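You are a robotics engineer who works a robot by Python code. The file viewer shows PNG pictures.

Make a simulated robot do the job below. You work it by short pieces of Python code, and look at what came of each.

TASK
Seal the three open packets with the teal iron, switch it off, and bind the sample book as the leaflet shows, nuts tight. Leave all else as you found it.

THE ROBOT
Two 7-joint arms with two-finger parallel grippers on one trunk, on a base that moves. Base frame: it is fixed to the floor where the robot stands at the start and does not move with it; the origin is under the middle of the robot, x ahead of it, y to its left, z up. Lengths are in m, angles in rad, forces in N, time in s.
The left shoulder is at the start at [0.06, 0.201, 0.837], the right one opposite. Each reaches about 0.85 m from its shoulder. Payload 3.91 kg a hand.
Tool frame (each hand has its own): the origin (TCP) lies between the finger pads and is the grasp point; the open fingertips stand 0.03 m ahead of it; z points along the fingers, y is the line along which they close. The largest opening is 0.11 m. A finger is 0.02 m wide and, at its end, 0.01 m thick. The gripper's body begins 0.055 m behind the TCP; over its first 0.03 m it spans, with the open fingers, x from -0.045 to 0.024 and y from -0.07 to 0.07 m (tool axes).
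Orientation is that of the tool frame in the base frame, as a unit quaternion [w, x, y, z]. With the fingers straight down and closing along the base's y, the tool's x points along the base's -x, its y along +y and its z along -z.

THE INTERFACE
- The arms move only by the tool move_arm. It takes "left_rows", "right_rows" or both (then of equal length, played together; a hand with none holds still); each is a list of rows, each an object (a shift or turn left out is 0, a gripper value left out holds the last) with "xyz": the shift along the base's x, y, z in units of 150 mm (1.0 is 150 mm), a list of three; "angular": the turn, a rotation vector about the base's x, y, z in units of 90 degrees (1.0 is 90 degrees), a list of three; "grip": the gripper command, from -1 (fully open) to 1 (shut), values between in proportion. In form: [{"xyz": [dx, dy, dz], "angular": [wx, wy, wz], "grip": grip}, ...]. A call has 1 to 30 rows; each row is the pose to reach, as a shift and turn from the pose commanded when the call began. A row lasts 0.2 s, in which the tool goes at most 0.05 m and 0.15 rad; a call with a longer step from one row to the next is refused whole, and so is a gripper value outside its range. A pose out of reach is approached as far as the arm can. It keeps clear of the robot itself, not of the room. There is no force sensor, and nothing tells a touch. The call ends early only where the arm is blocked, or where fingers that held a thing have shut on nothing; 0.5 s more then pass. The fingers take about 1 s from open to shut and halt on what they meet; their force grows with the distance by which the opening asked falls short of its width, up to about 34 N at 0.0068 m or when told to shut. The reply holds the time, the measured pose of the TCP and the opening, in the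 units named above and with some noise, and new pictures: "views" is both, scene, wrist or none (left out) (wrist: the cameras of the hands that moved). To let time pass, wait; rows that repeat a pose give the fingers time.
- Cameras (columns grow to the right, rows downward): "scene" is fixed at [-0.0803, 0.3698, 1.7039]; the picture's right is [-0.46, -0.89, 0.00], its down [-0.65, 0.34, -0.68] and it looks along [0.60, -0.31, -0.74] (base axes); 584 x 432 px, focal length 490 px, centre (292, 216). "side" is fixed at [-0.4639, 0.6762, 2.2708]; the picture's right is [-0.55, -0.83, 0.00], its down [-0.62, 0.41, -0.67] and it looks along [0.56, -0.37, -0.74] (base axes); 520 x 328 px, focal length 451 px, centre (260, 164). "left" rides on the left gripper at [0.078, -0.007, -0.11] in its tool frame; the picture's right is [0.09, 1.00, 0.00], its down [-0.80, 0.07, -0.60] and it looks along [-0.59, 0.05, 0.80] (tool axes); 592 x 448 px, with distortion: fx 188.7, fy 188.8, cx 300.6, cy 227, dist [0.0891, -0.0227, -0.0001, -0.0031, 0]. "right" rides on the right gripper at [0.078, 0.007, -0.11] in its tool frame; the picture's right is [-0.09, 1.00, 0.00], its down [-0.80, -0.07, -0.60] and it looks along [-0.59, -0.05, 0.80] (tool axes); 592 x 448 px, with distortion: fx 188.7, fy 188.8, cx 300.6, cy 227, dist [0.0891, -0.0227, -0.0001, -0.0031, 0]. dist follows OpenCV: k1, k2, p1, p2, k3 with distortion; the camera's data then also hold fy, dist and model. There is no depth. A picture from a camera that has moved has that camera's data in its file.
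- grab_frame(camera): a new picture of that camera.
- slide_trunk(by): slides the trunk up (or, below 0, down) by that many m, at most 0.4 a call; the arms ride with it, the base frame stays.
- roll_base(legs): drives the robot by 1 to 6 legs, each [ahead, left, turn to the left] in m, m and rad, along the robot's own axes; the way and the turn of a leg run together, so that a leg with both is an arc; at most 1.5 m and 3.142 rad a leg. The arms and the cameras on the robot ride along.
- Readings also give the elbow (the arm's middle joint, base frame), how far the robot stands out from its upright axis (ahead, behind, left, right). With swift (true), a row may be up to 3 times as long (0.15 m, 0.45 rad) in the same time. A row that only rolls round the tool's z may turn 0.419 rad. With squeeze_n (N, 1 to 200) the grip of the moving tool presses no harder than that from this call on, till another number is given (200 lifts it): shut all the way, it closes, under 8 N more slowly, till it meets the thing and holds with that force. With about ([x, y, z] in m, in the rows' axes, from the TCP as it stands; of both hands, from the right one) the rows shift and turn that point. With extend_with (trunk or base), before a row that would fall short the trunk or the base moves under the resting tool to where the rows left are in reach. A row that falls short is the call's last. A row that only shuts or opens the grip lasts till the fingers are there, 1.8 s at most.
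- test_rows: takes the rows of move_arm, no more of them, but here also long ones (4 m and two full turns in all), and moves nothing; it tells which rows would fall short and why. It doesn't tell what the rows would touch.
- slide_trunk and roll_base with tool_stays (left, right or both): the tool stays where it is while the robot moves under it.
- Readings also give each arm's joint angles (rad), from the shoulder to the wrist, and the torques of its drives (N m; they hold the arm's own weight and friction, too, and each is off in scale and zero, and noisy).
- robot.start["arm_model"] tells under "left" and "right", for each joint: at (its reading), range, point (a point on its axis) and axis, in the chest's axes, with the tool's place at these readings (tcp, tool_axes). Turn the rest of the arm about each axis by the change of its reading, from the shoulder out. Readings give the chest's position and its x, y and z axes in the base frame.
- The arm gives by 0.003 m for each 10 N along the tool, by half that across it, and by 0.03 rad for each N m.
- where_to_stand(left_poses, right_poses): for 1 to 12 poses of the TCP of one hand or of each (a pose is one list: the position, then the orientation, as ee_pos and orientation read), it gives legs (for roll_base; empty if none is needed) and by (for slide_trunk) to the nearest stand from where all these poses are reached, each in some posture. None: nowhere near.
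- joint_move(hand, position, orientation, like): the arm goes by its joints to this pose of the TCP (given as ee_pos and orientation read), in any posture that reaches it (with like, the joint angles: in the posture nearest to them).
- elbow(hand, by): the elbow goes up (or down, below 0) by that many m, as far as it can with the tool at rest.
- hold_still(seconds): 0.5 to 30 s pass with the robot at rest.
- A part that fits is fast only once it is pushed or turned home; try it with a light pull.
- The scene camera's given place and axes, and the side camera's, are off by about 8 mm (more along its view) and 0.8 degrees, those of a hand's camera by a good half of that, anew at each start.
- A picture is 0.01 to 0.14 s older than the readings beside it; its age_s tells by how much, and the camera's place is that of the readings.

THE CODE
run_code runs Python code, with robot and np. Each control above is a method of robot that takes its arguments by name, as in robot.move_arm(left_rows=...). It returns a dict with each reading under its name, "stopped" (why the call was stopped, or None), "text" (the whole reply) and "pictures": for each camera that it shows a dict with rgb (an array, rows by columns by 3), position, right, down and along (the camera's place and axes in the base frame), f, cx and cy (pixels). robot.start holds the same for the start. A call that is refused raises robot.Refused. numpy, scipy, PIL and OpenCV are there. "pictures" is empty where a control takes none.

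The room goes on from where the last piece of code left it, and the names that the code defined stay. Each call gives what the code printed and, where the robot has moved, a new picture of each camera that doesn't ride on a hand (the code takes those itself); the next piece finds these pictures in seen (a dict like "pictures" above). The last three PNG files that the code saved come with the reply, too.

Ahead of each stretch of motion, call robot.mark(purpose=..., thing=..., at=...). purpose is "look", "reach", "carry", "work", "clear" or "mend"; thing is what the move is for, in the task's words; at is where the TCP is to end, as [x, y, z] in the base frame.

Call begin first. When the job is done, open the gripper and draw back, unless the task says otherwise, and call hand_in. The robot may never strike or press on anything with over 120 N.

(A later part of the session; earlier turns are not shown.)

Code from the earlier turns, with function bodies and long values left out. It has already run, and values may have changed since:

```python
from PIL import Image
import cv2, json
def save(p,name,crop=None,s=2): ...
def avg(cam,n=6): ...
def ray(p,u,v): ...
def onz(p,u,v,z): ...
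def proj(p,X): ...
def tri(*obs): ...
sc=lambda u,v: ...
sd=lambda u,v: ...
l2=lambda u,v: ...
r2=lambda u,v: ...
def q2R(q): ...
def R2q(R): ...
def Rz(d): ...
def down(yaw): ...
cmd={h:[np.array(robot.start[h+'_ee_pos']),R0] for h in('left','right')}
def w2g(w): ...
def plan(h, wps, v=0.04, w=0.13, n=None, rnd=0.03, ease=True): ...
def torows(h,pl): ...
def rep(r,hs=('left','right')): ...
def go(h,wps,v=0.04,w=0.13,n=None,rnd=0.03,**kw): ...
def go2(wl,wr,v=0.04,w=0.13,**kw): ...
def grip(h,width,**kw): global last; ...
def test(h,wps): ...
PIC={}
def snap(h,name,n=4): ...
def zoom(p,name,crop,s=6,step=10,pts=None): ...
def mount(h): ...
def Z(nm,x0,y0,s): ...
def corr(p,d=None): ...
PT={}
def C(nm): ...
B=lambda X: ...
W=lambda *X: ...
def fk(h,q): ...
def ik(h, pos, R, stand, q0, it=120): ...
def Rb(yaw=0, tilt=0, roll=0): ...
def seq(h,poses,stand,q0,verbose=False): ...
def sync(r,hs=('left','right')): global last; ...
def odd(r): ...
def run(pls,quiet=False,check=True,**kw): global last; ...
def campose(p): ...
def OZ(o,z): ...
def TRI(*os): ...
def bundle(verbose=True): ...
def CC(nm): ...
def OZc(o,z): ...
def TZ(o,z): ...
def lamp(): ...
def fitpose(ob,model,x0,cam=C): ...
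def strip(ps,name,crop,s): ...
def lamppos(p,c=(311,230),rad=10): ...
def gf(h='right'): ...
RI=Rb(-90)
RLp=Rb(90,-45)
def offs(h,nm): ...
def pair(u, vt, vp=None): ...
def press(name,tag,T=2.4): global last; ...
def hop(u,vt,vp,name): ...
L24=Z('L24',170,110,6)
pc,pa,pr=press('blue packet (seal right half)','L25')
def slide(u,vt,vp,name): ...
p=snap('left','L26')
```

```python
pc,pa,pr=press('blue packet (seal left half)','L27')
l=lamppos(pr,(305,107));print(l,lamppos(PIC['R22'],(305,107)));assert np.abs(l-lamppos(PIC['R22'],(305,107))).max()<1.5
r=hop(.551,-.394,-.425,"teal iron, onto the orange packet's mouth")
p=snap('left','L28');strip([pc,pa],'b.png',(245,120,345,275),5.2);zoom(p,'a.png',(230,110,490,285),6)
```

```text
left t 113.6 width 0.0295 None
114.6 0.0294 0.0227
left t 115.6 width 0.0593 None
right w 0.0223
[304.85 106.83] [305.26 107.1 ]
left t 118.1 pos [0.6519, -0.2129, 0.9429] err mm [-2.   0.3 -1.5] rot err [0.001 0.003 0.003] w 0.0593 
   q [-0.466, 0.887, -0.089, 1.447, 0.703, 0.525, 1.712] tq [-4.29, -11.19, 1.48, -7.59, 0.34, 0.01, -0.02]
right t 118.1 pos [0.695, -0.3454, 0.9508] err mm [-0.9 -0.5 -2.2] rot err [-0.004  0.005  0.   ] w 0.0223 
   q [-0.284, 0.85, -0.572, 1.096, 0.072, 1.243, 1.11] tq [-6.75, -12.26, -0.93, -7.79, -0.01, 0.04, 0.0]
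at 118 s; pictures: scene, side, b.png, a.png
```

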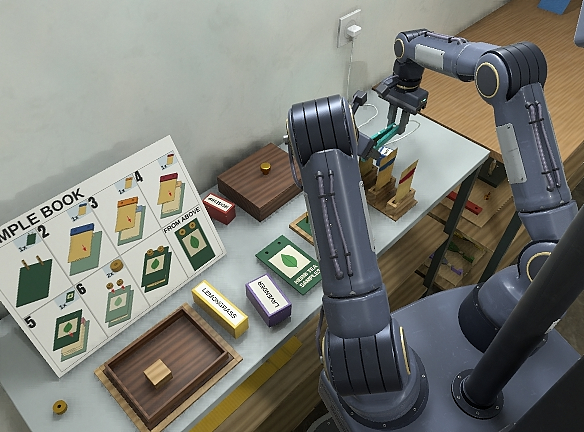

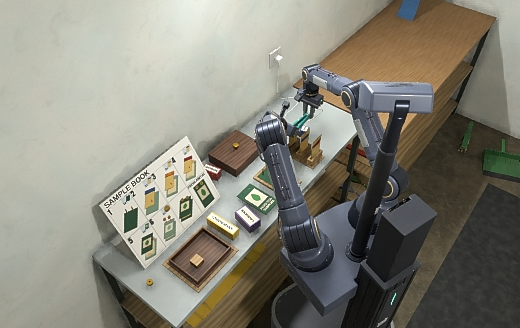

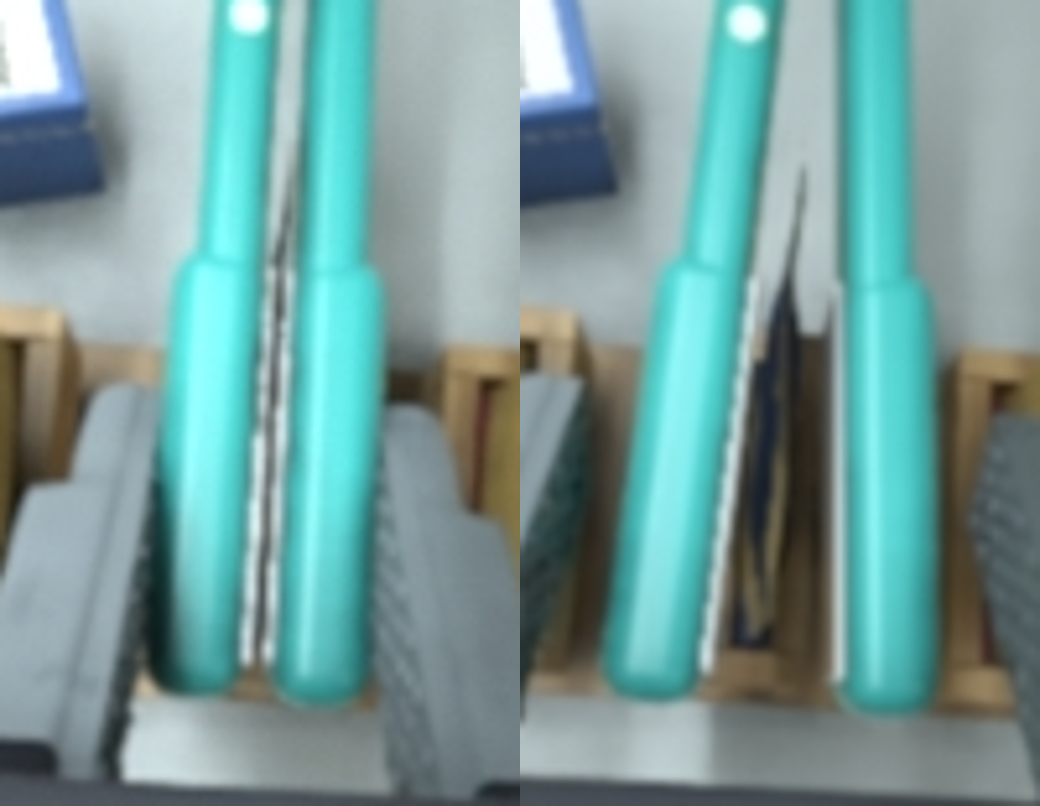

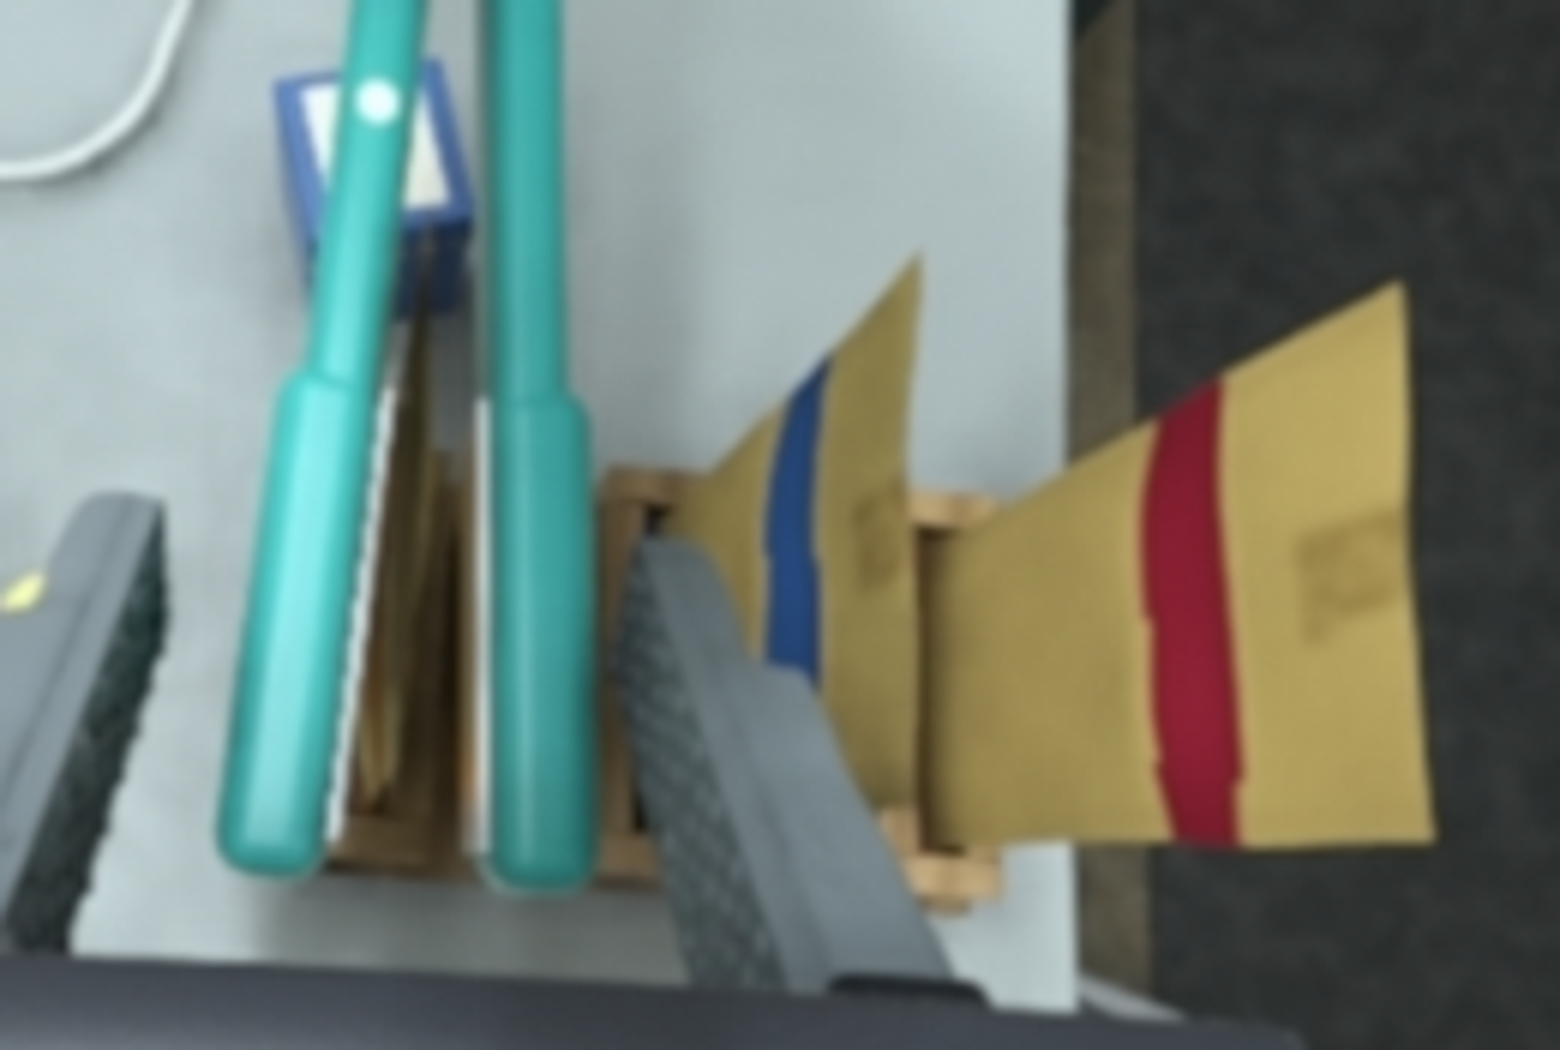

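```python
def rectify(p,fn,ar,br,s=10000):
    # sample picture on plane points fn(a,b)
    A,Bb=np.meshgrid(np.arange(ar[0],ar[1],np.sign(ar[1]-ar[0])/s),np.arange(br[0],br[1],np.sign(br[1]-br[0])/s))
    uv=proj(p,fn(A.ravel(),Bb.ravel())).reshape(A.shape+(2,)).astype(np.float32)
    return cv2.remap(np.asarray(p['rgb']).astype(np.float32),uv[...,0],uv[...,1],cv2.INTER_CUBIC)
def face(nm,u,s=6000): return rectify(C(nm),lambda a,b:W(np.c_[a*0+u,a,b]),(-.395,-.485),(.955,.895),s)
def sv_(im,name,gain=1,off=0): Image.fromarray(np.clip((im-off)*gain,0,255).astype(np.uint8)).save(name)
snap('left','L28',12);snap('scene','S28',12);snap('right','R28',8)
L28=Z('L28',230,110,6);print(OZ(L28(1402,278),.943),OZ(L28(1436,840),.943),OZ(L28(922,248),.943))
ur=OZ(L28(1402,278),.943)[0];ub=OZ(L28(922,248),.943)[0]
sv_(np.vstack([np.hstack([face('L28',ur),face('L28',ub)]),np.hstack([face('S28',.43),face('S28',.491)]),np.hstack([face('S1',.43),face('S1',.491)])]),'a.png',1.8,50)
zoom(PIC['R28'],'b.png',(0,0,400,160),4)
```

```text
[ 0.4269 -0.474   0.943 ] [ 0.4266 -0.4041  0.943 ] [ 0.4875 -0.473   0.943 ]
at 118 s; pictures: a.png, b.png
```

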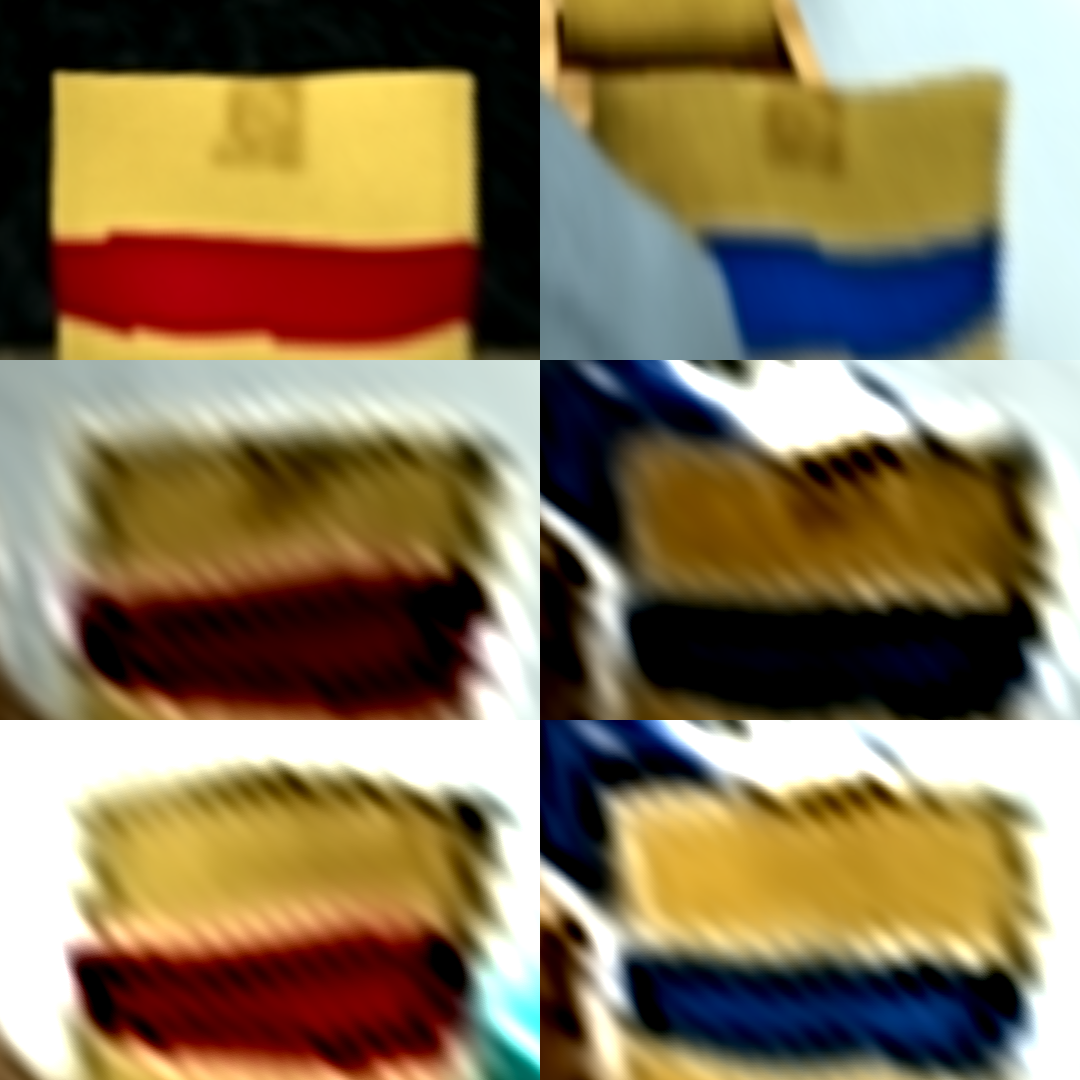

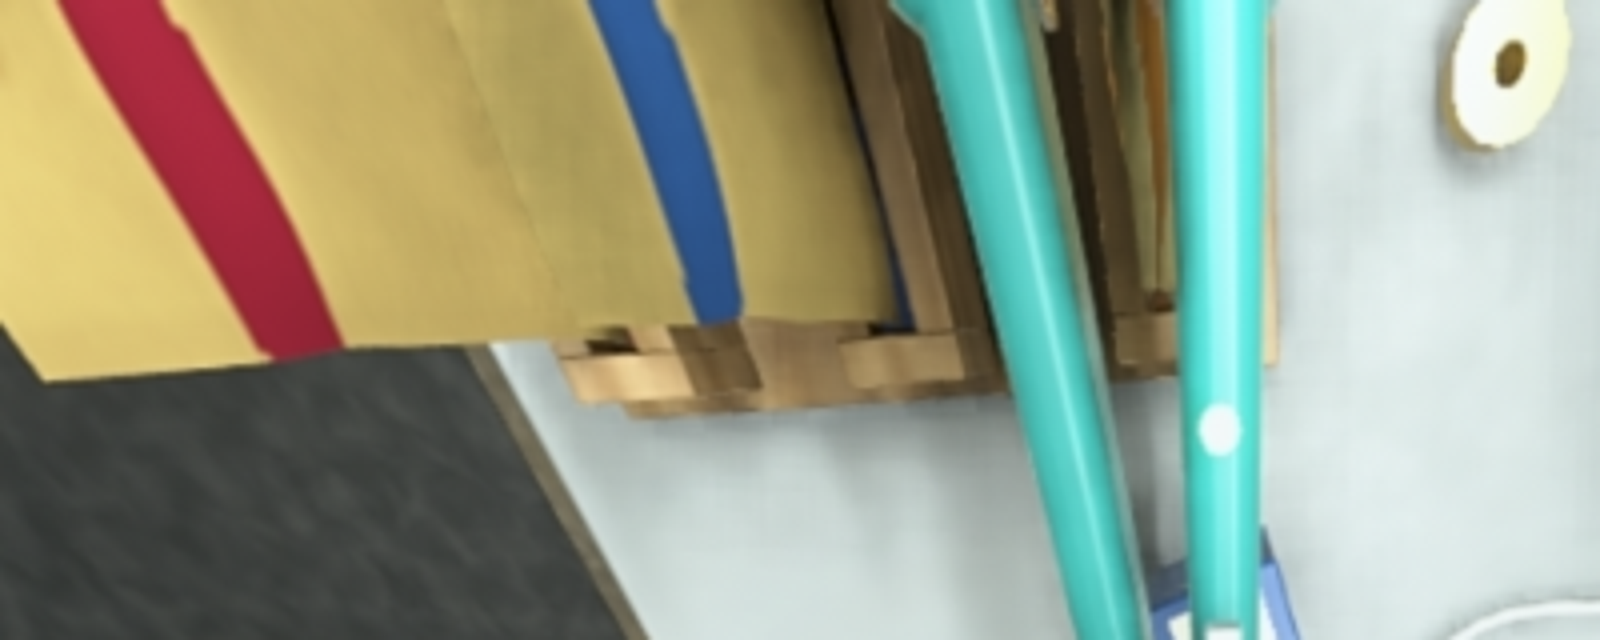

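```python
print(OZc(L28(432,235),.943),OZc(L28(393,385),.941),OZc(L28(478,400),.941),OZc(L28(338,840),.941),TZ(('R12',507/4.5+179.5,690/4.5-.5),.010))
pc,pa,pr=press('orange packet (seal left part)','L29')
r=slide(.551,-.444,-.460,"teal iron, along the orange packet's mouth")
p=snap('left','L30');strip([pc,pa,p],'a.png',(245,120,345,275),5.2);zoom(snap('scene','S30',8),'b.png',(345,115,435,205),11);zoom(p,'c.png',(330,170,490,290),8)
```

```text
[ 0.5502 -0.4689  0.943 ] [ 0.5537 -0.4506  0.941 ] [ 0.5433 -0.4497  0.941 ] [ 0.5564 -0.3957  0.941 ] [0.0409 0.001  0.01  ]
left t 118.9 width 0.0299 None
120.6 0.0293 0.0228
left t 121.4 width 0.0593 None
right w 0.0226
left t 122.9 pos [0.6635, -0.246, 0.9439] err mm [-1.6  0.3 -0.5] rot err [-0.001  0.003 -0.   ] w 0.0593 
   q [-0.529, 0.96, -0.119, 1.337, 0.689, 0.548, 1.789] tq [-3.87, -11.93, 0.88, -7.66, 0.39, 0.06, -0.04]
right t 122.9 pos [0.7137, -0.3938, 0.9521] err mm [ 1.8 -1.6 -0.9] rot err [-0.002  0.001  0.005] w 0.0226 
   q [-0.166, 0.894, -0.562, 0.948, 0.084, 1.311, 1.028] tq [-6.12, -12.45, -0.97, -8.69, 0.03, 0.1, 0.04]
at 123 s; pictures: scene, side, a.png, b.png, c.png
```

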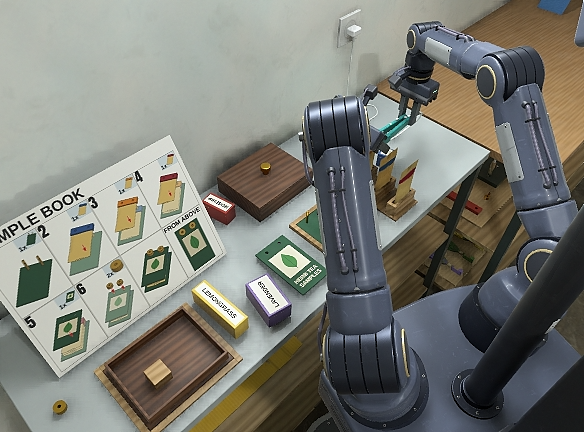

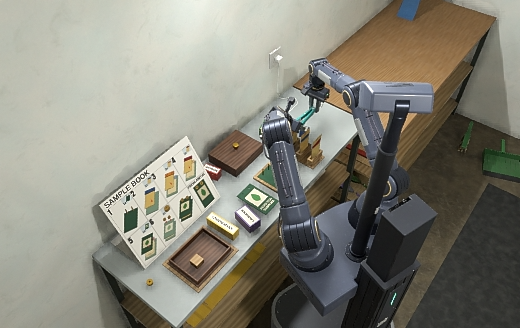

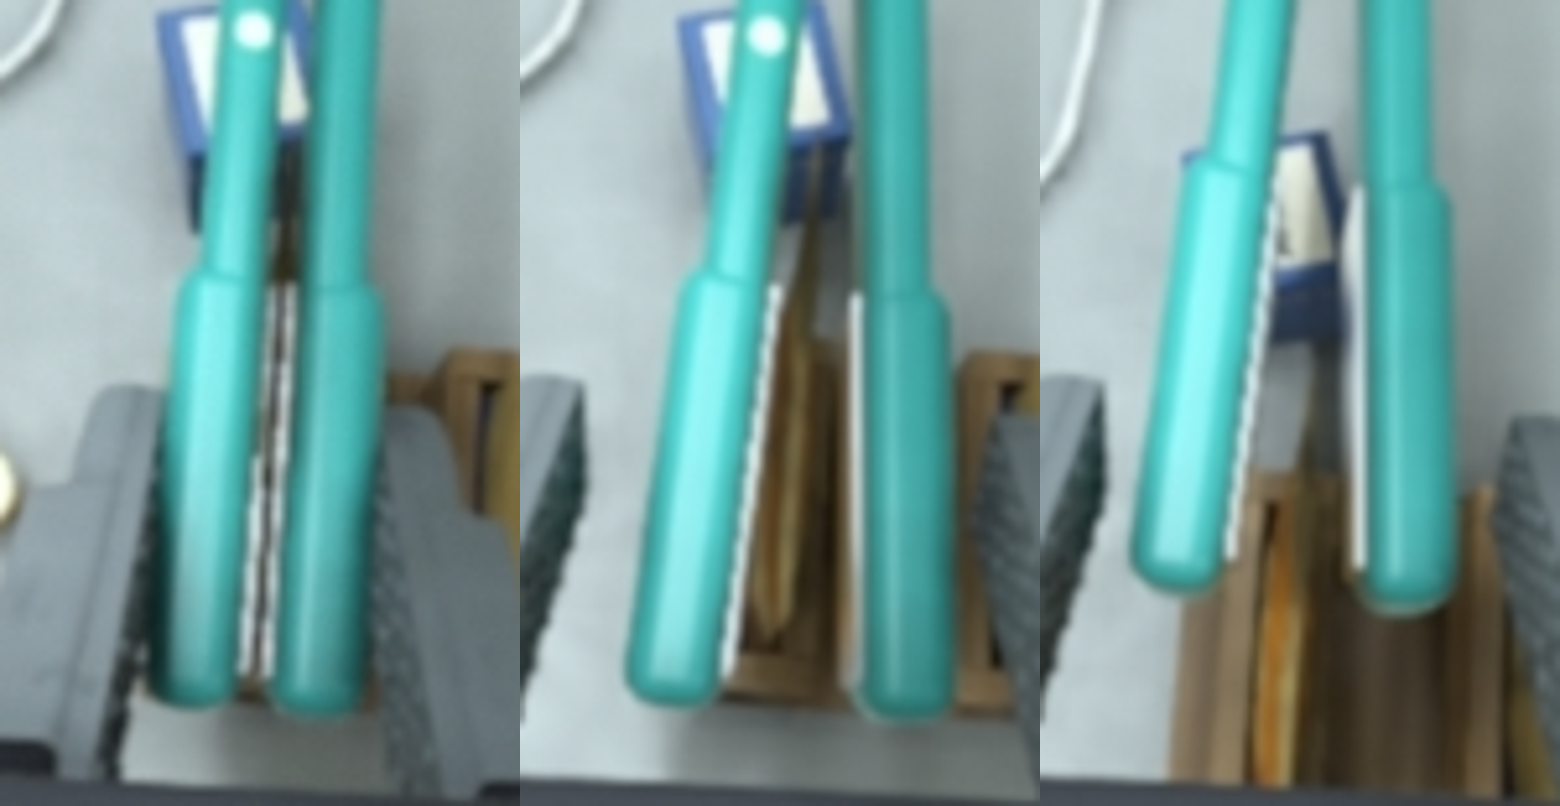

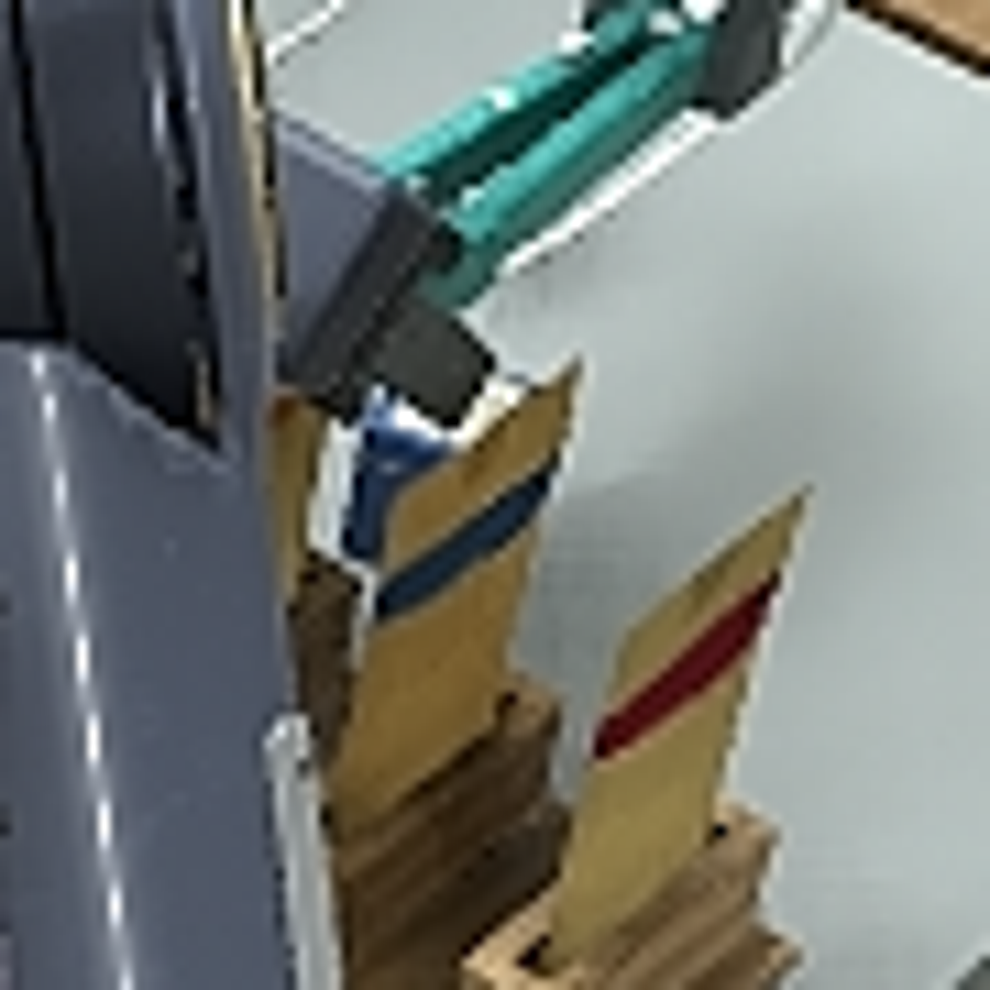

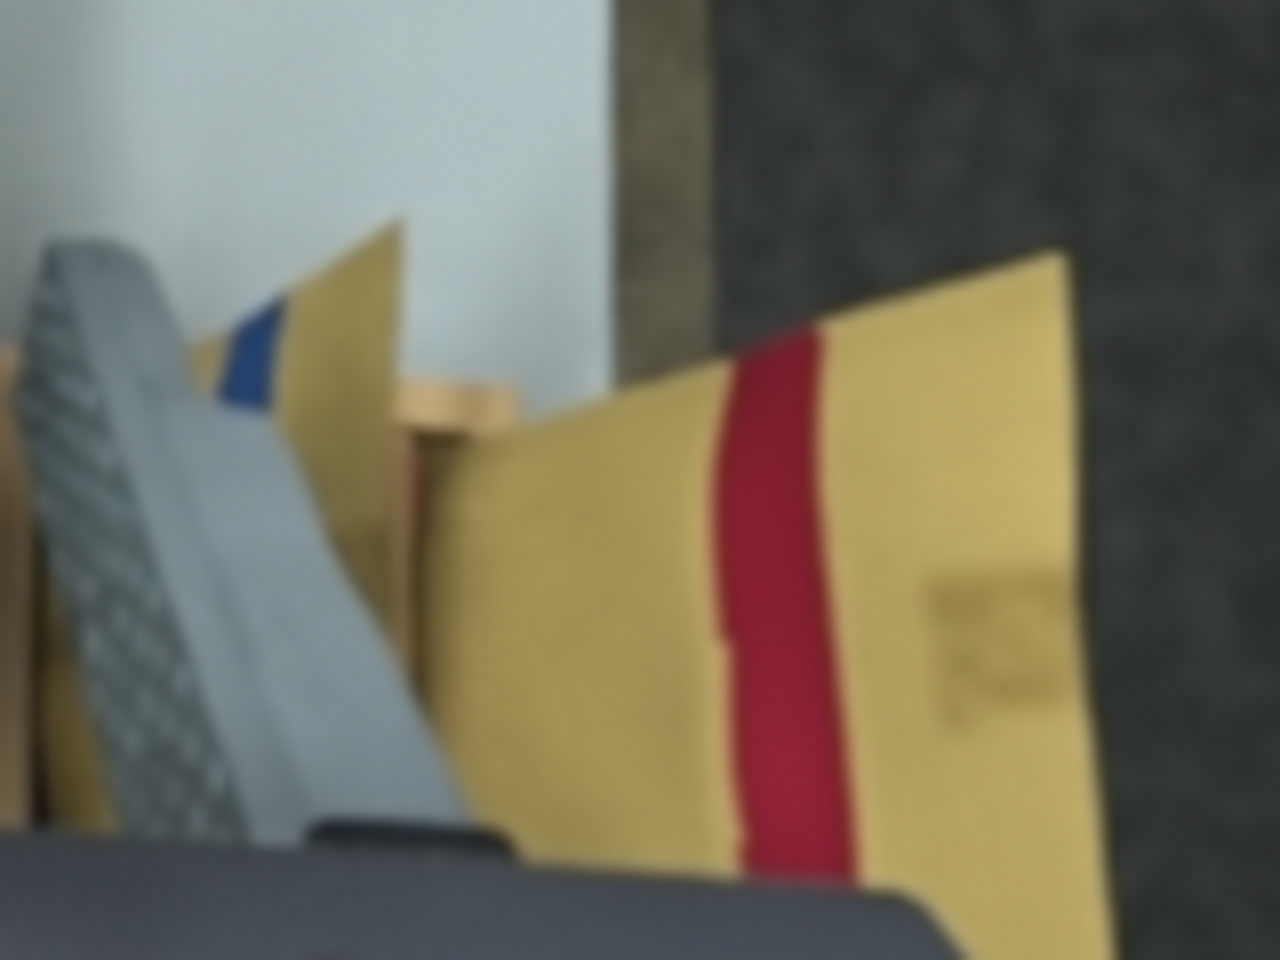

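```python
pc,pa,pr=press('orange packet (seal right part)','L31')
RP=Rb(0,35)
a=W(.497,-.4385,.985);b=W(.515,-.665,.953)
robot.mark(purpose='reach',thing="blue packet (and see the seams)",at=a.tolist())
r=go2([(cmd['left'][0]+W(0,.012,.045),RLp,.07),(a,RP,.09)],[(W(.5486,-.655,.953),RI),(b,RI)],v=.03)
p=snap('left','L32',12);offs('left','L32');save(p,'a.png',s=2.5);zoom(p,'b.png',(200,60,400,270),6)
```

```text
left t 123.6 width 0.0293 None
125.3 0.0293 0.0227
left t 126.3 width 0.0602 None
right w 0.0222
left t 130.3 pos [0.6077, -0.2564, 0.9847] err mm [-3.7 -0.4 -0.3] rot err [ 0.004 -0.004 -0.001] w 0.0892 
   q [-1.18, 1.107, -0.552, 1.183, -0.37, 0.976, 1.34] tq [-3.02, -11.57, -2.29, -7.66, -0.86, 0.0, 0.06]
right t 130.3 pos [0.7028, -0.4642, 0.9539] err mm [1.8 0.6 0.9] rot err [-0.006  0.002 -0.001] w 0.0222 
   q [-0.035, 0.867, -0.559, 0.906, 0.082, 1.332, 0.908] tq [-6.96, -13.44, -1.06, -7.91, -0.03, -0.07, 0.07]
left ee-cmd [-3.5855  0.7988 -0.3   ] cam-cmd [-3.5541  1.6085 -0.466 ] [ 0.0016 -0.0023  0.0002]
at 130 s; pictures: scene, side, a.png, b.png
```

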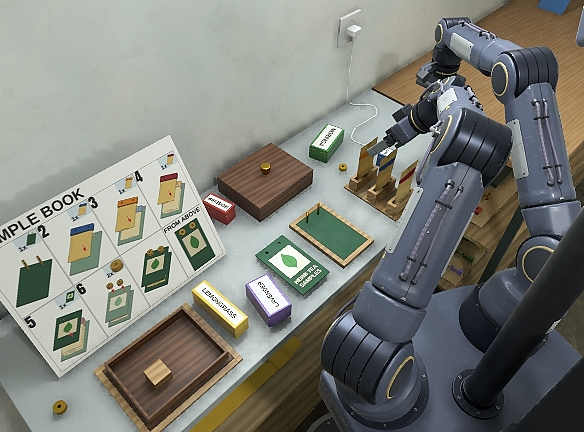

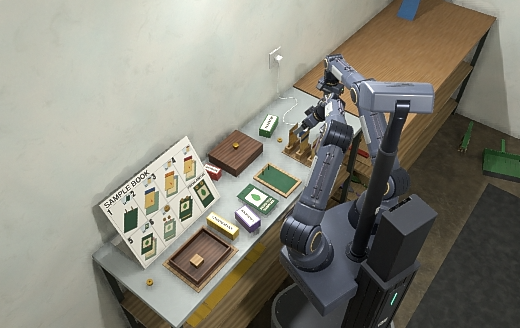

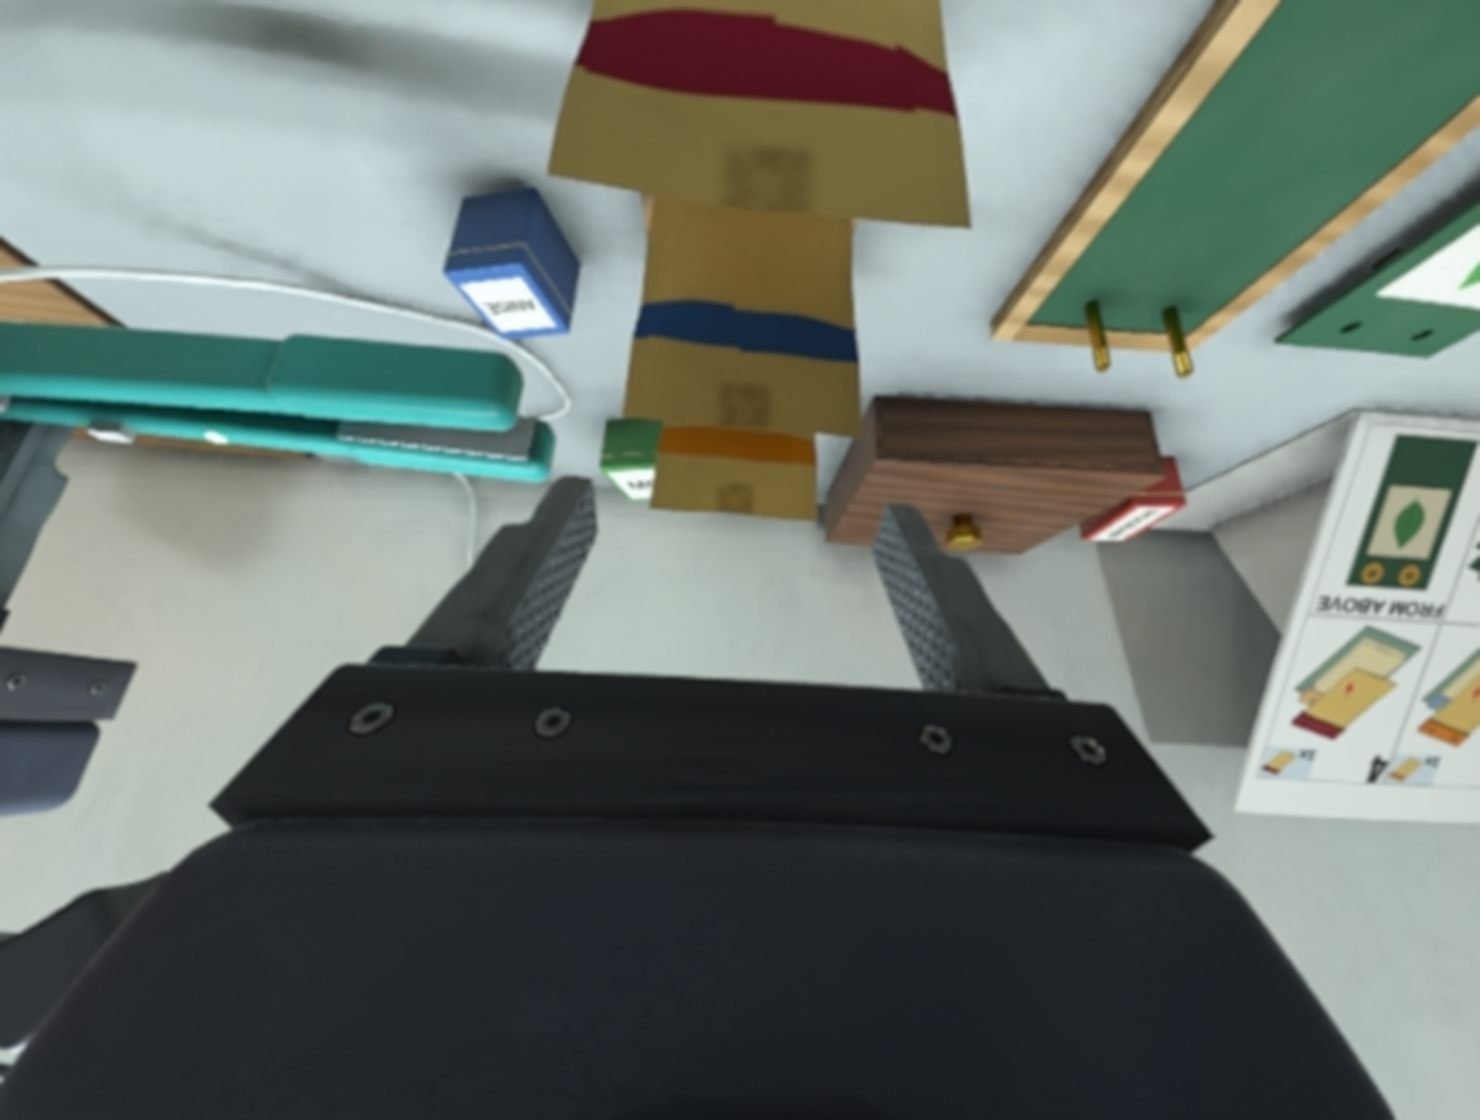

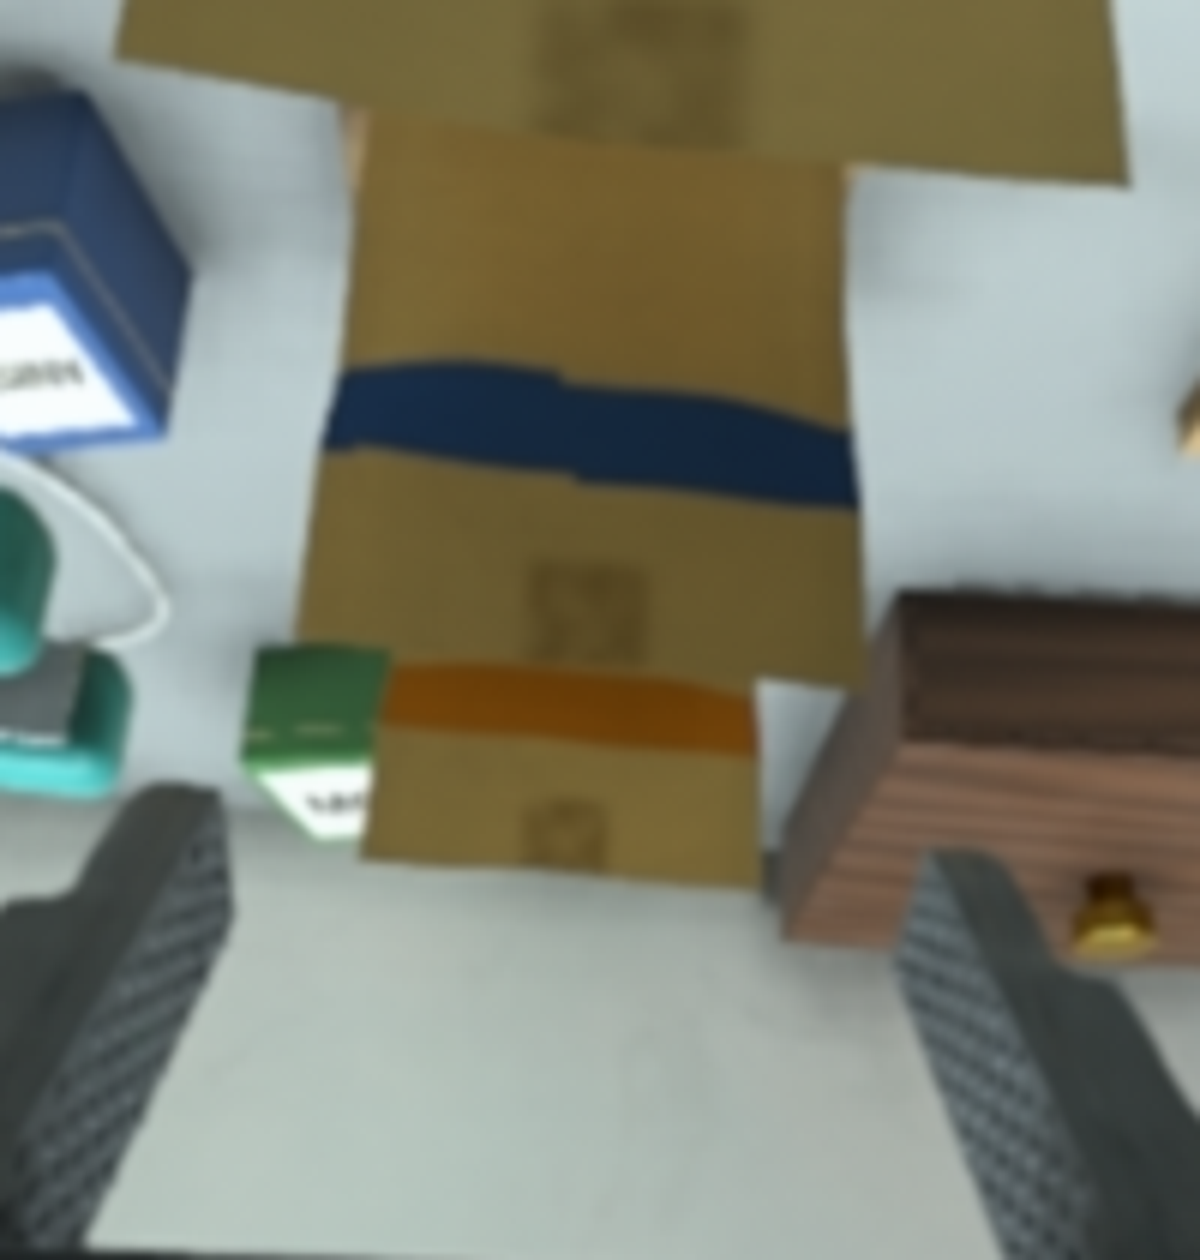

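```python
L32=Z('L32',0,0,2.5)
for o in [(548,174),(971,228),(862,437),(650,508),(818,520)]: print(OZ(L32(*o),.943))
def enh(im,k=5):
    g=im.mean(2);m=np.median(g[100:200,90:450]);return np.repeat((128+(g-m)*k)[...,None],3,2)
us=[OZ(L32(*o),.943)[0] for o in [(971,228),(862,437),(818,520)]]
ims=[face('L32',u) for u in us]
sv_(np.hstack([np.vstack([i*1.6 for i in ims]),np.vstack([enh(i,8) for i in ims])]),'a.png')
# leaflet, rectified
src=np.float32([[ (848)/5,125+48/5],[1135/5,125+642/5],[298/5,125+1265/5]])
S=C('S0');a0=PT['leafL'];a1=PT['leafR'];top=tri((C('S0'),848/5-.5,125+48/5-.5),(C('D0'),80+532/5-.5,100+178/5-.5))[0]
e1=(a1-a0);wl=np.linalg.norm(e1);e1/=wl;e2=top-a1;hl=np.linalg.norm(e2);e2/=hl;print(wl,hl)
S['rgb']=np.mean([PIC[n]['rgb'] for n in ['S0','S1','S28','S30','S24']],0)
sv_(rectify(S,lambda a,b:a0+a[:,None]*e1+b[:,None]*e2,(0,wl),(hl,0),3600),'b.png')
zoom(PIC['L31'],'c.png',(275,150,325,260),10)
```

```text
[ 0.4293 -0.4731  0.943 ]
[ 0.4291 -0.4038  0.943 ]
[ 0.4892 -0.4033  0.943 ]
[ 0.5503 -0.4723  0.943 ]
[ 0.5488 -0.4032  0.943 ]
0.42139800695242474 0.3033402160581187
at 130 s; pictures: a.png, b.png, c.png
```

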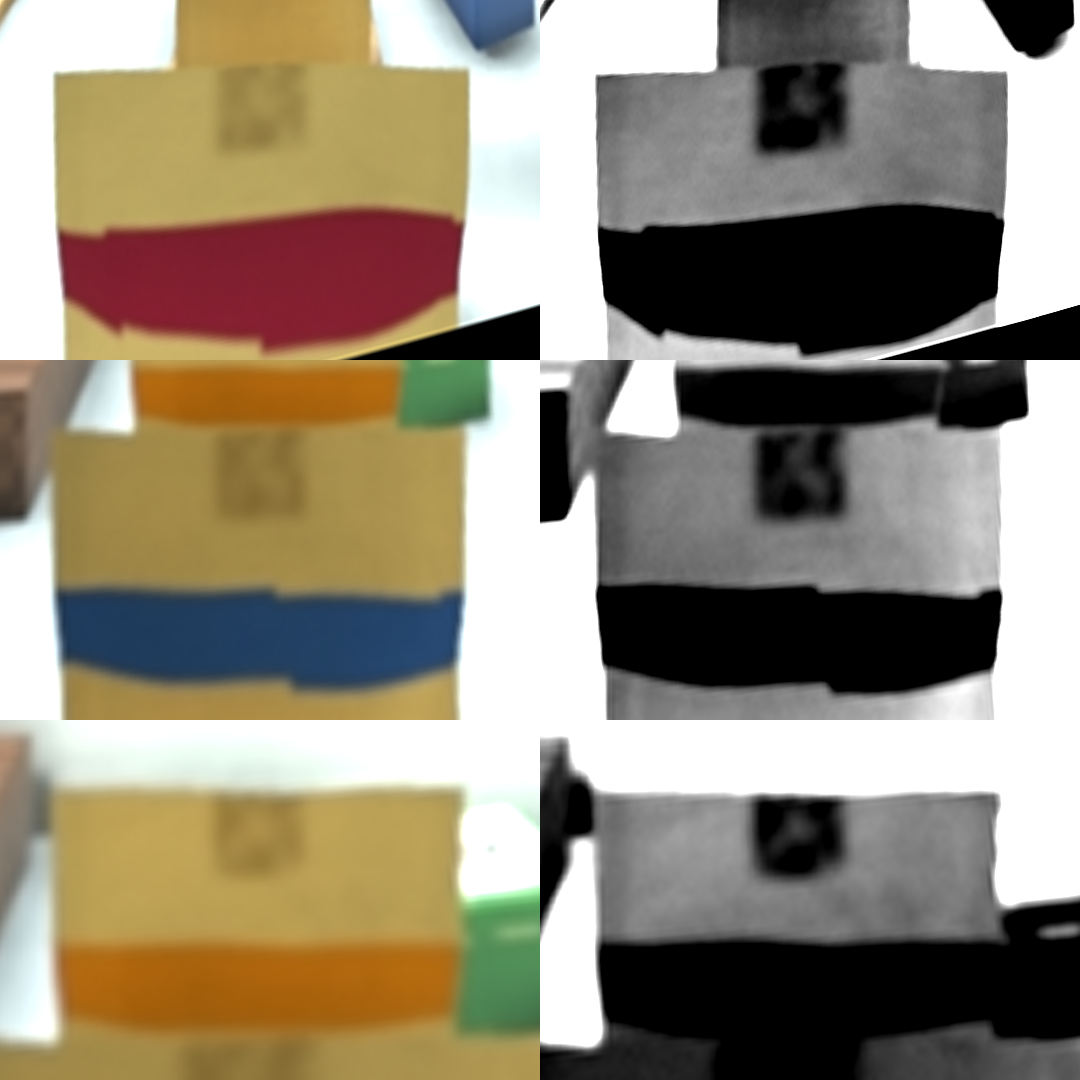

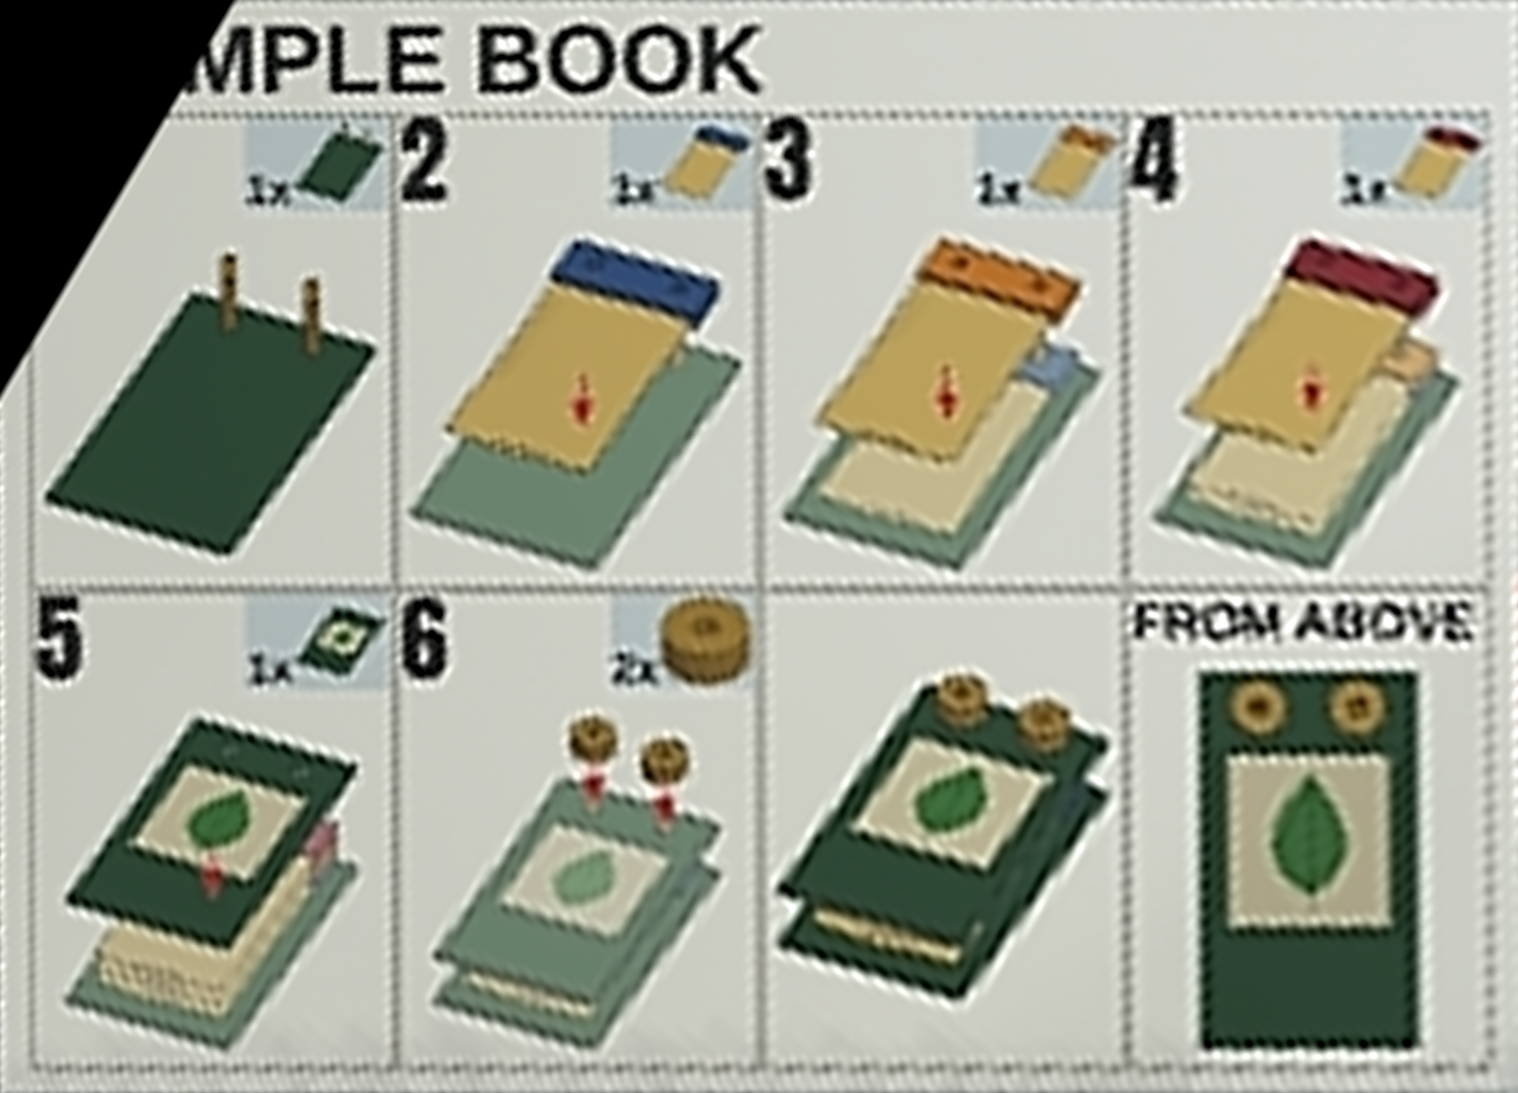

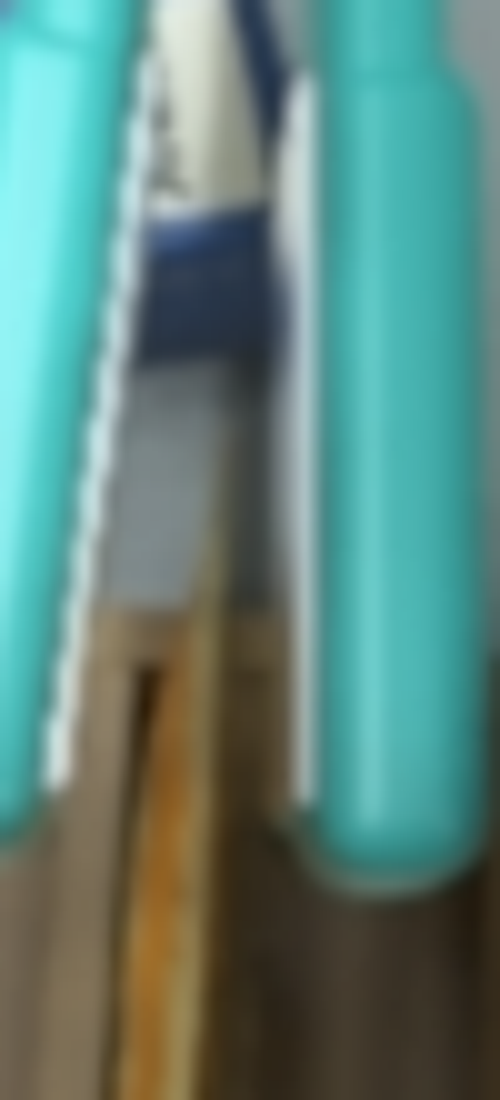

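```python
ims=[face('R14',.4245),face('S14',.424),face('S20',.4325),face('R1',.491),face('L21',.5505),face('S24',.4295)]
sv_(np.vstack([np.hstack(ims[:3]),np.hstack(ims[3:])]),'a.png',1.3,10)
strip([PIC['R12'],PIC['R14']],'b.png',(245,0,310,160),8)
strip([PIC['L21'],PIC['L22'],PIC['L23'],PIC['L27'],PIC['L29']],'c.png',(278,140,312,256),9)
```

```text
at 130 s; pictures: a.png, b.png, c.png
```

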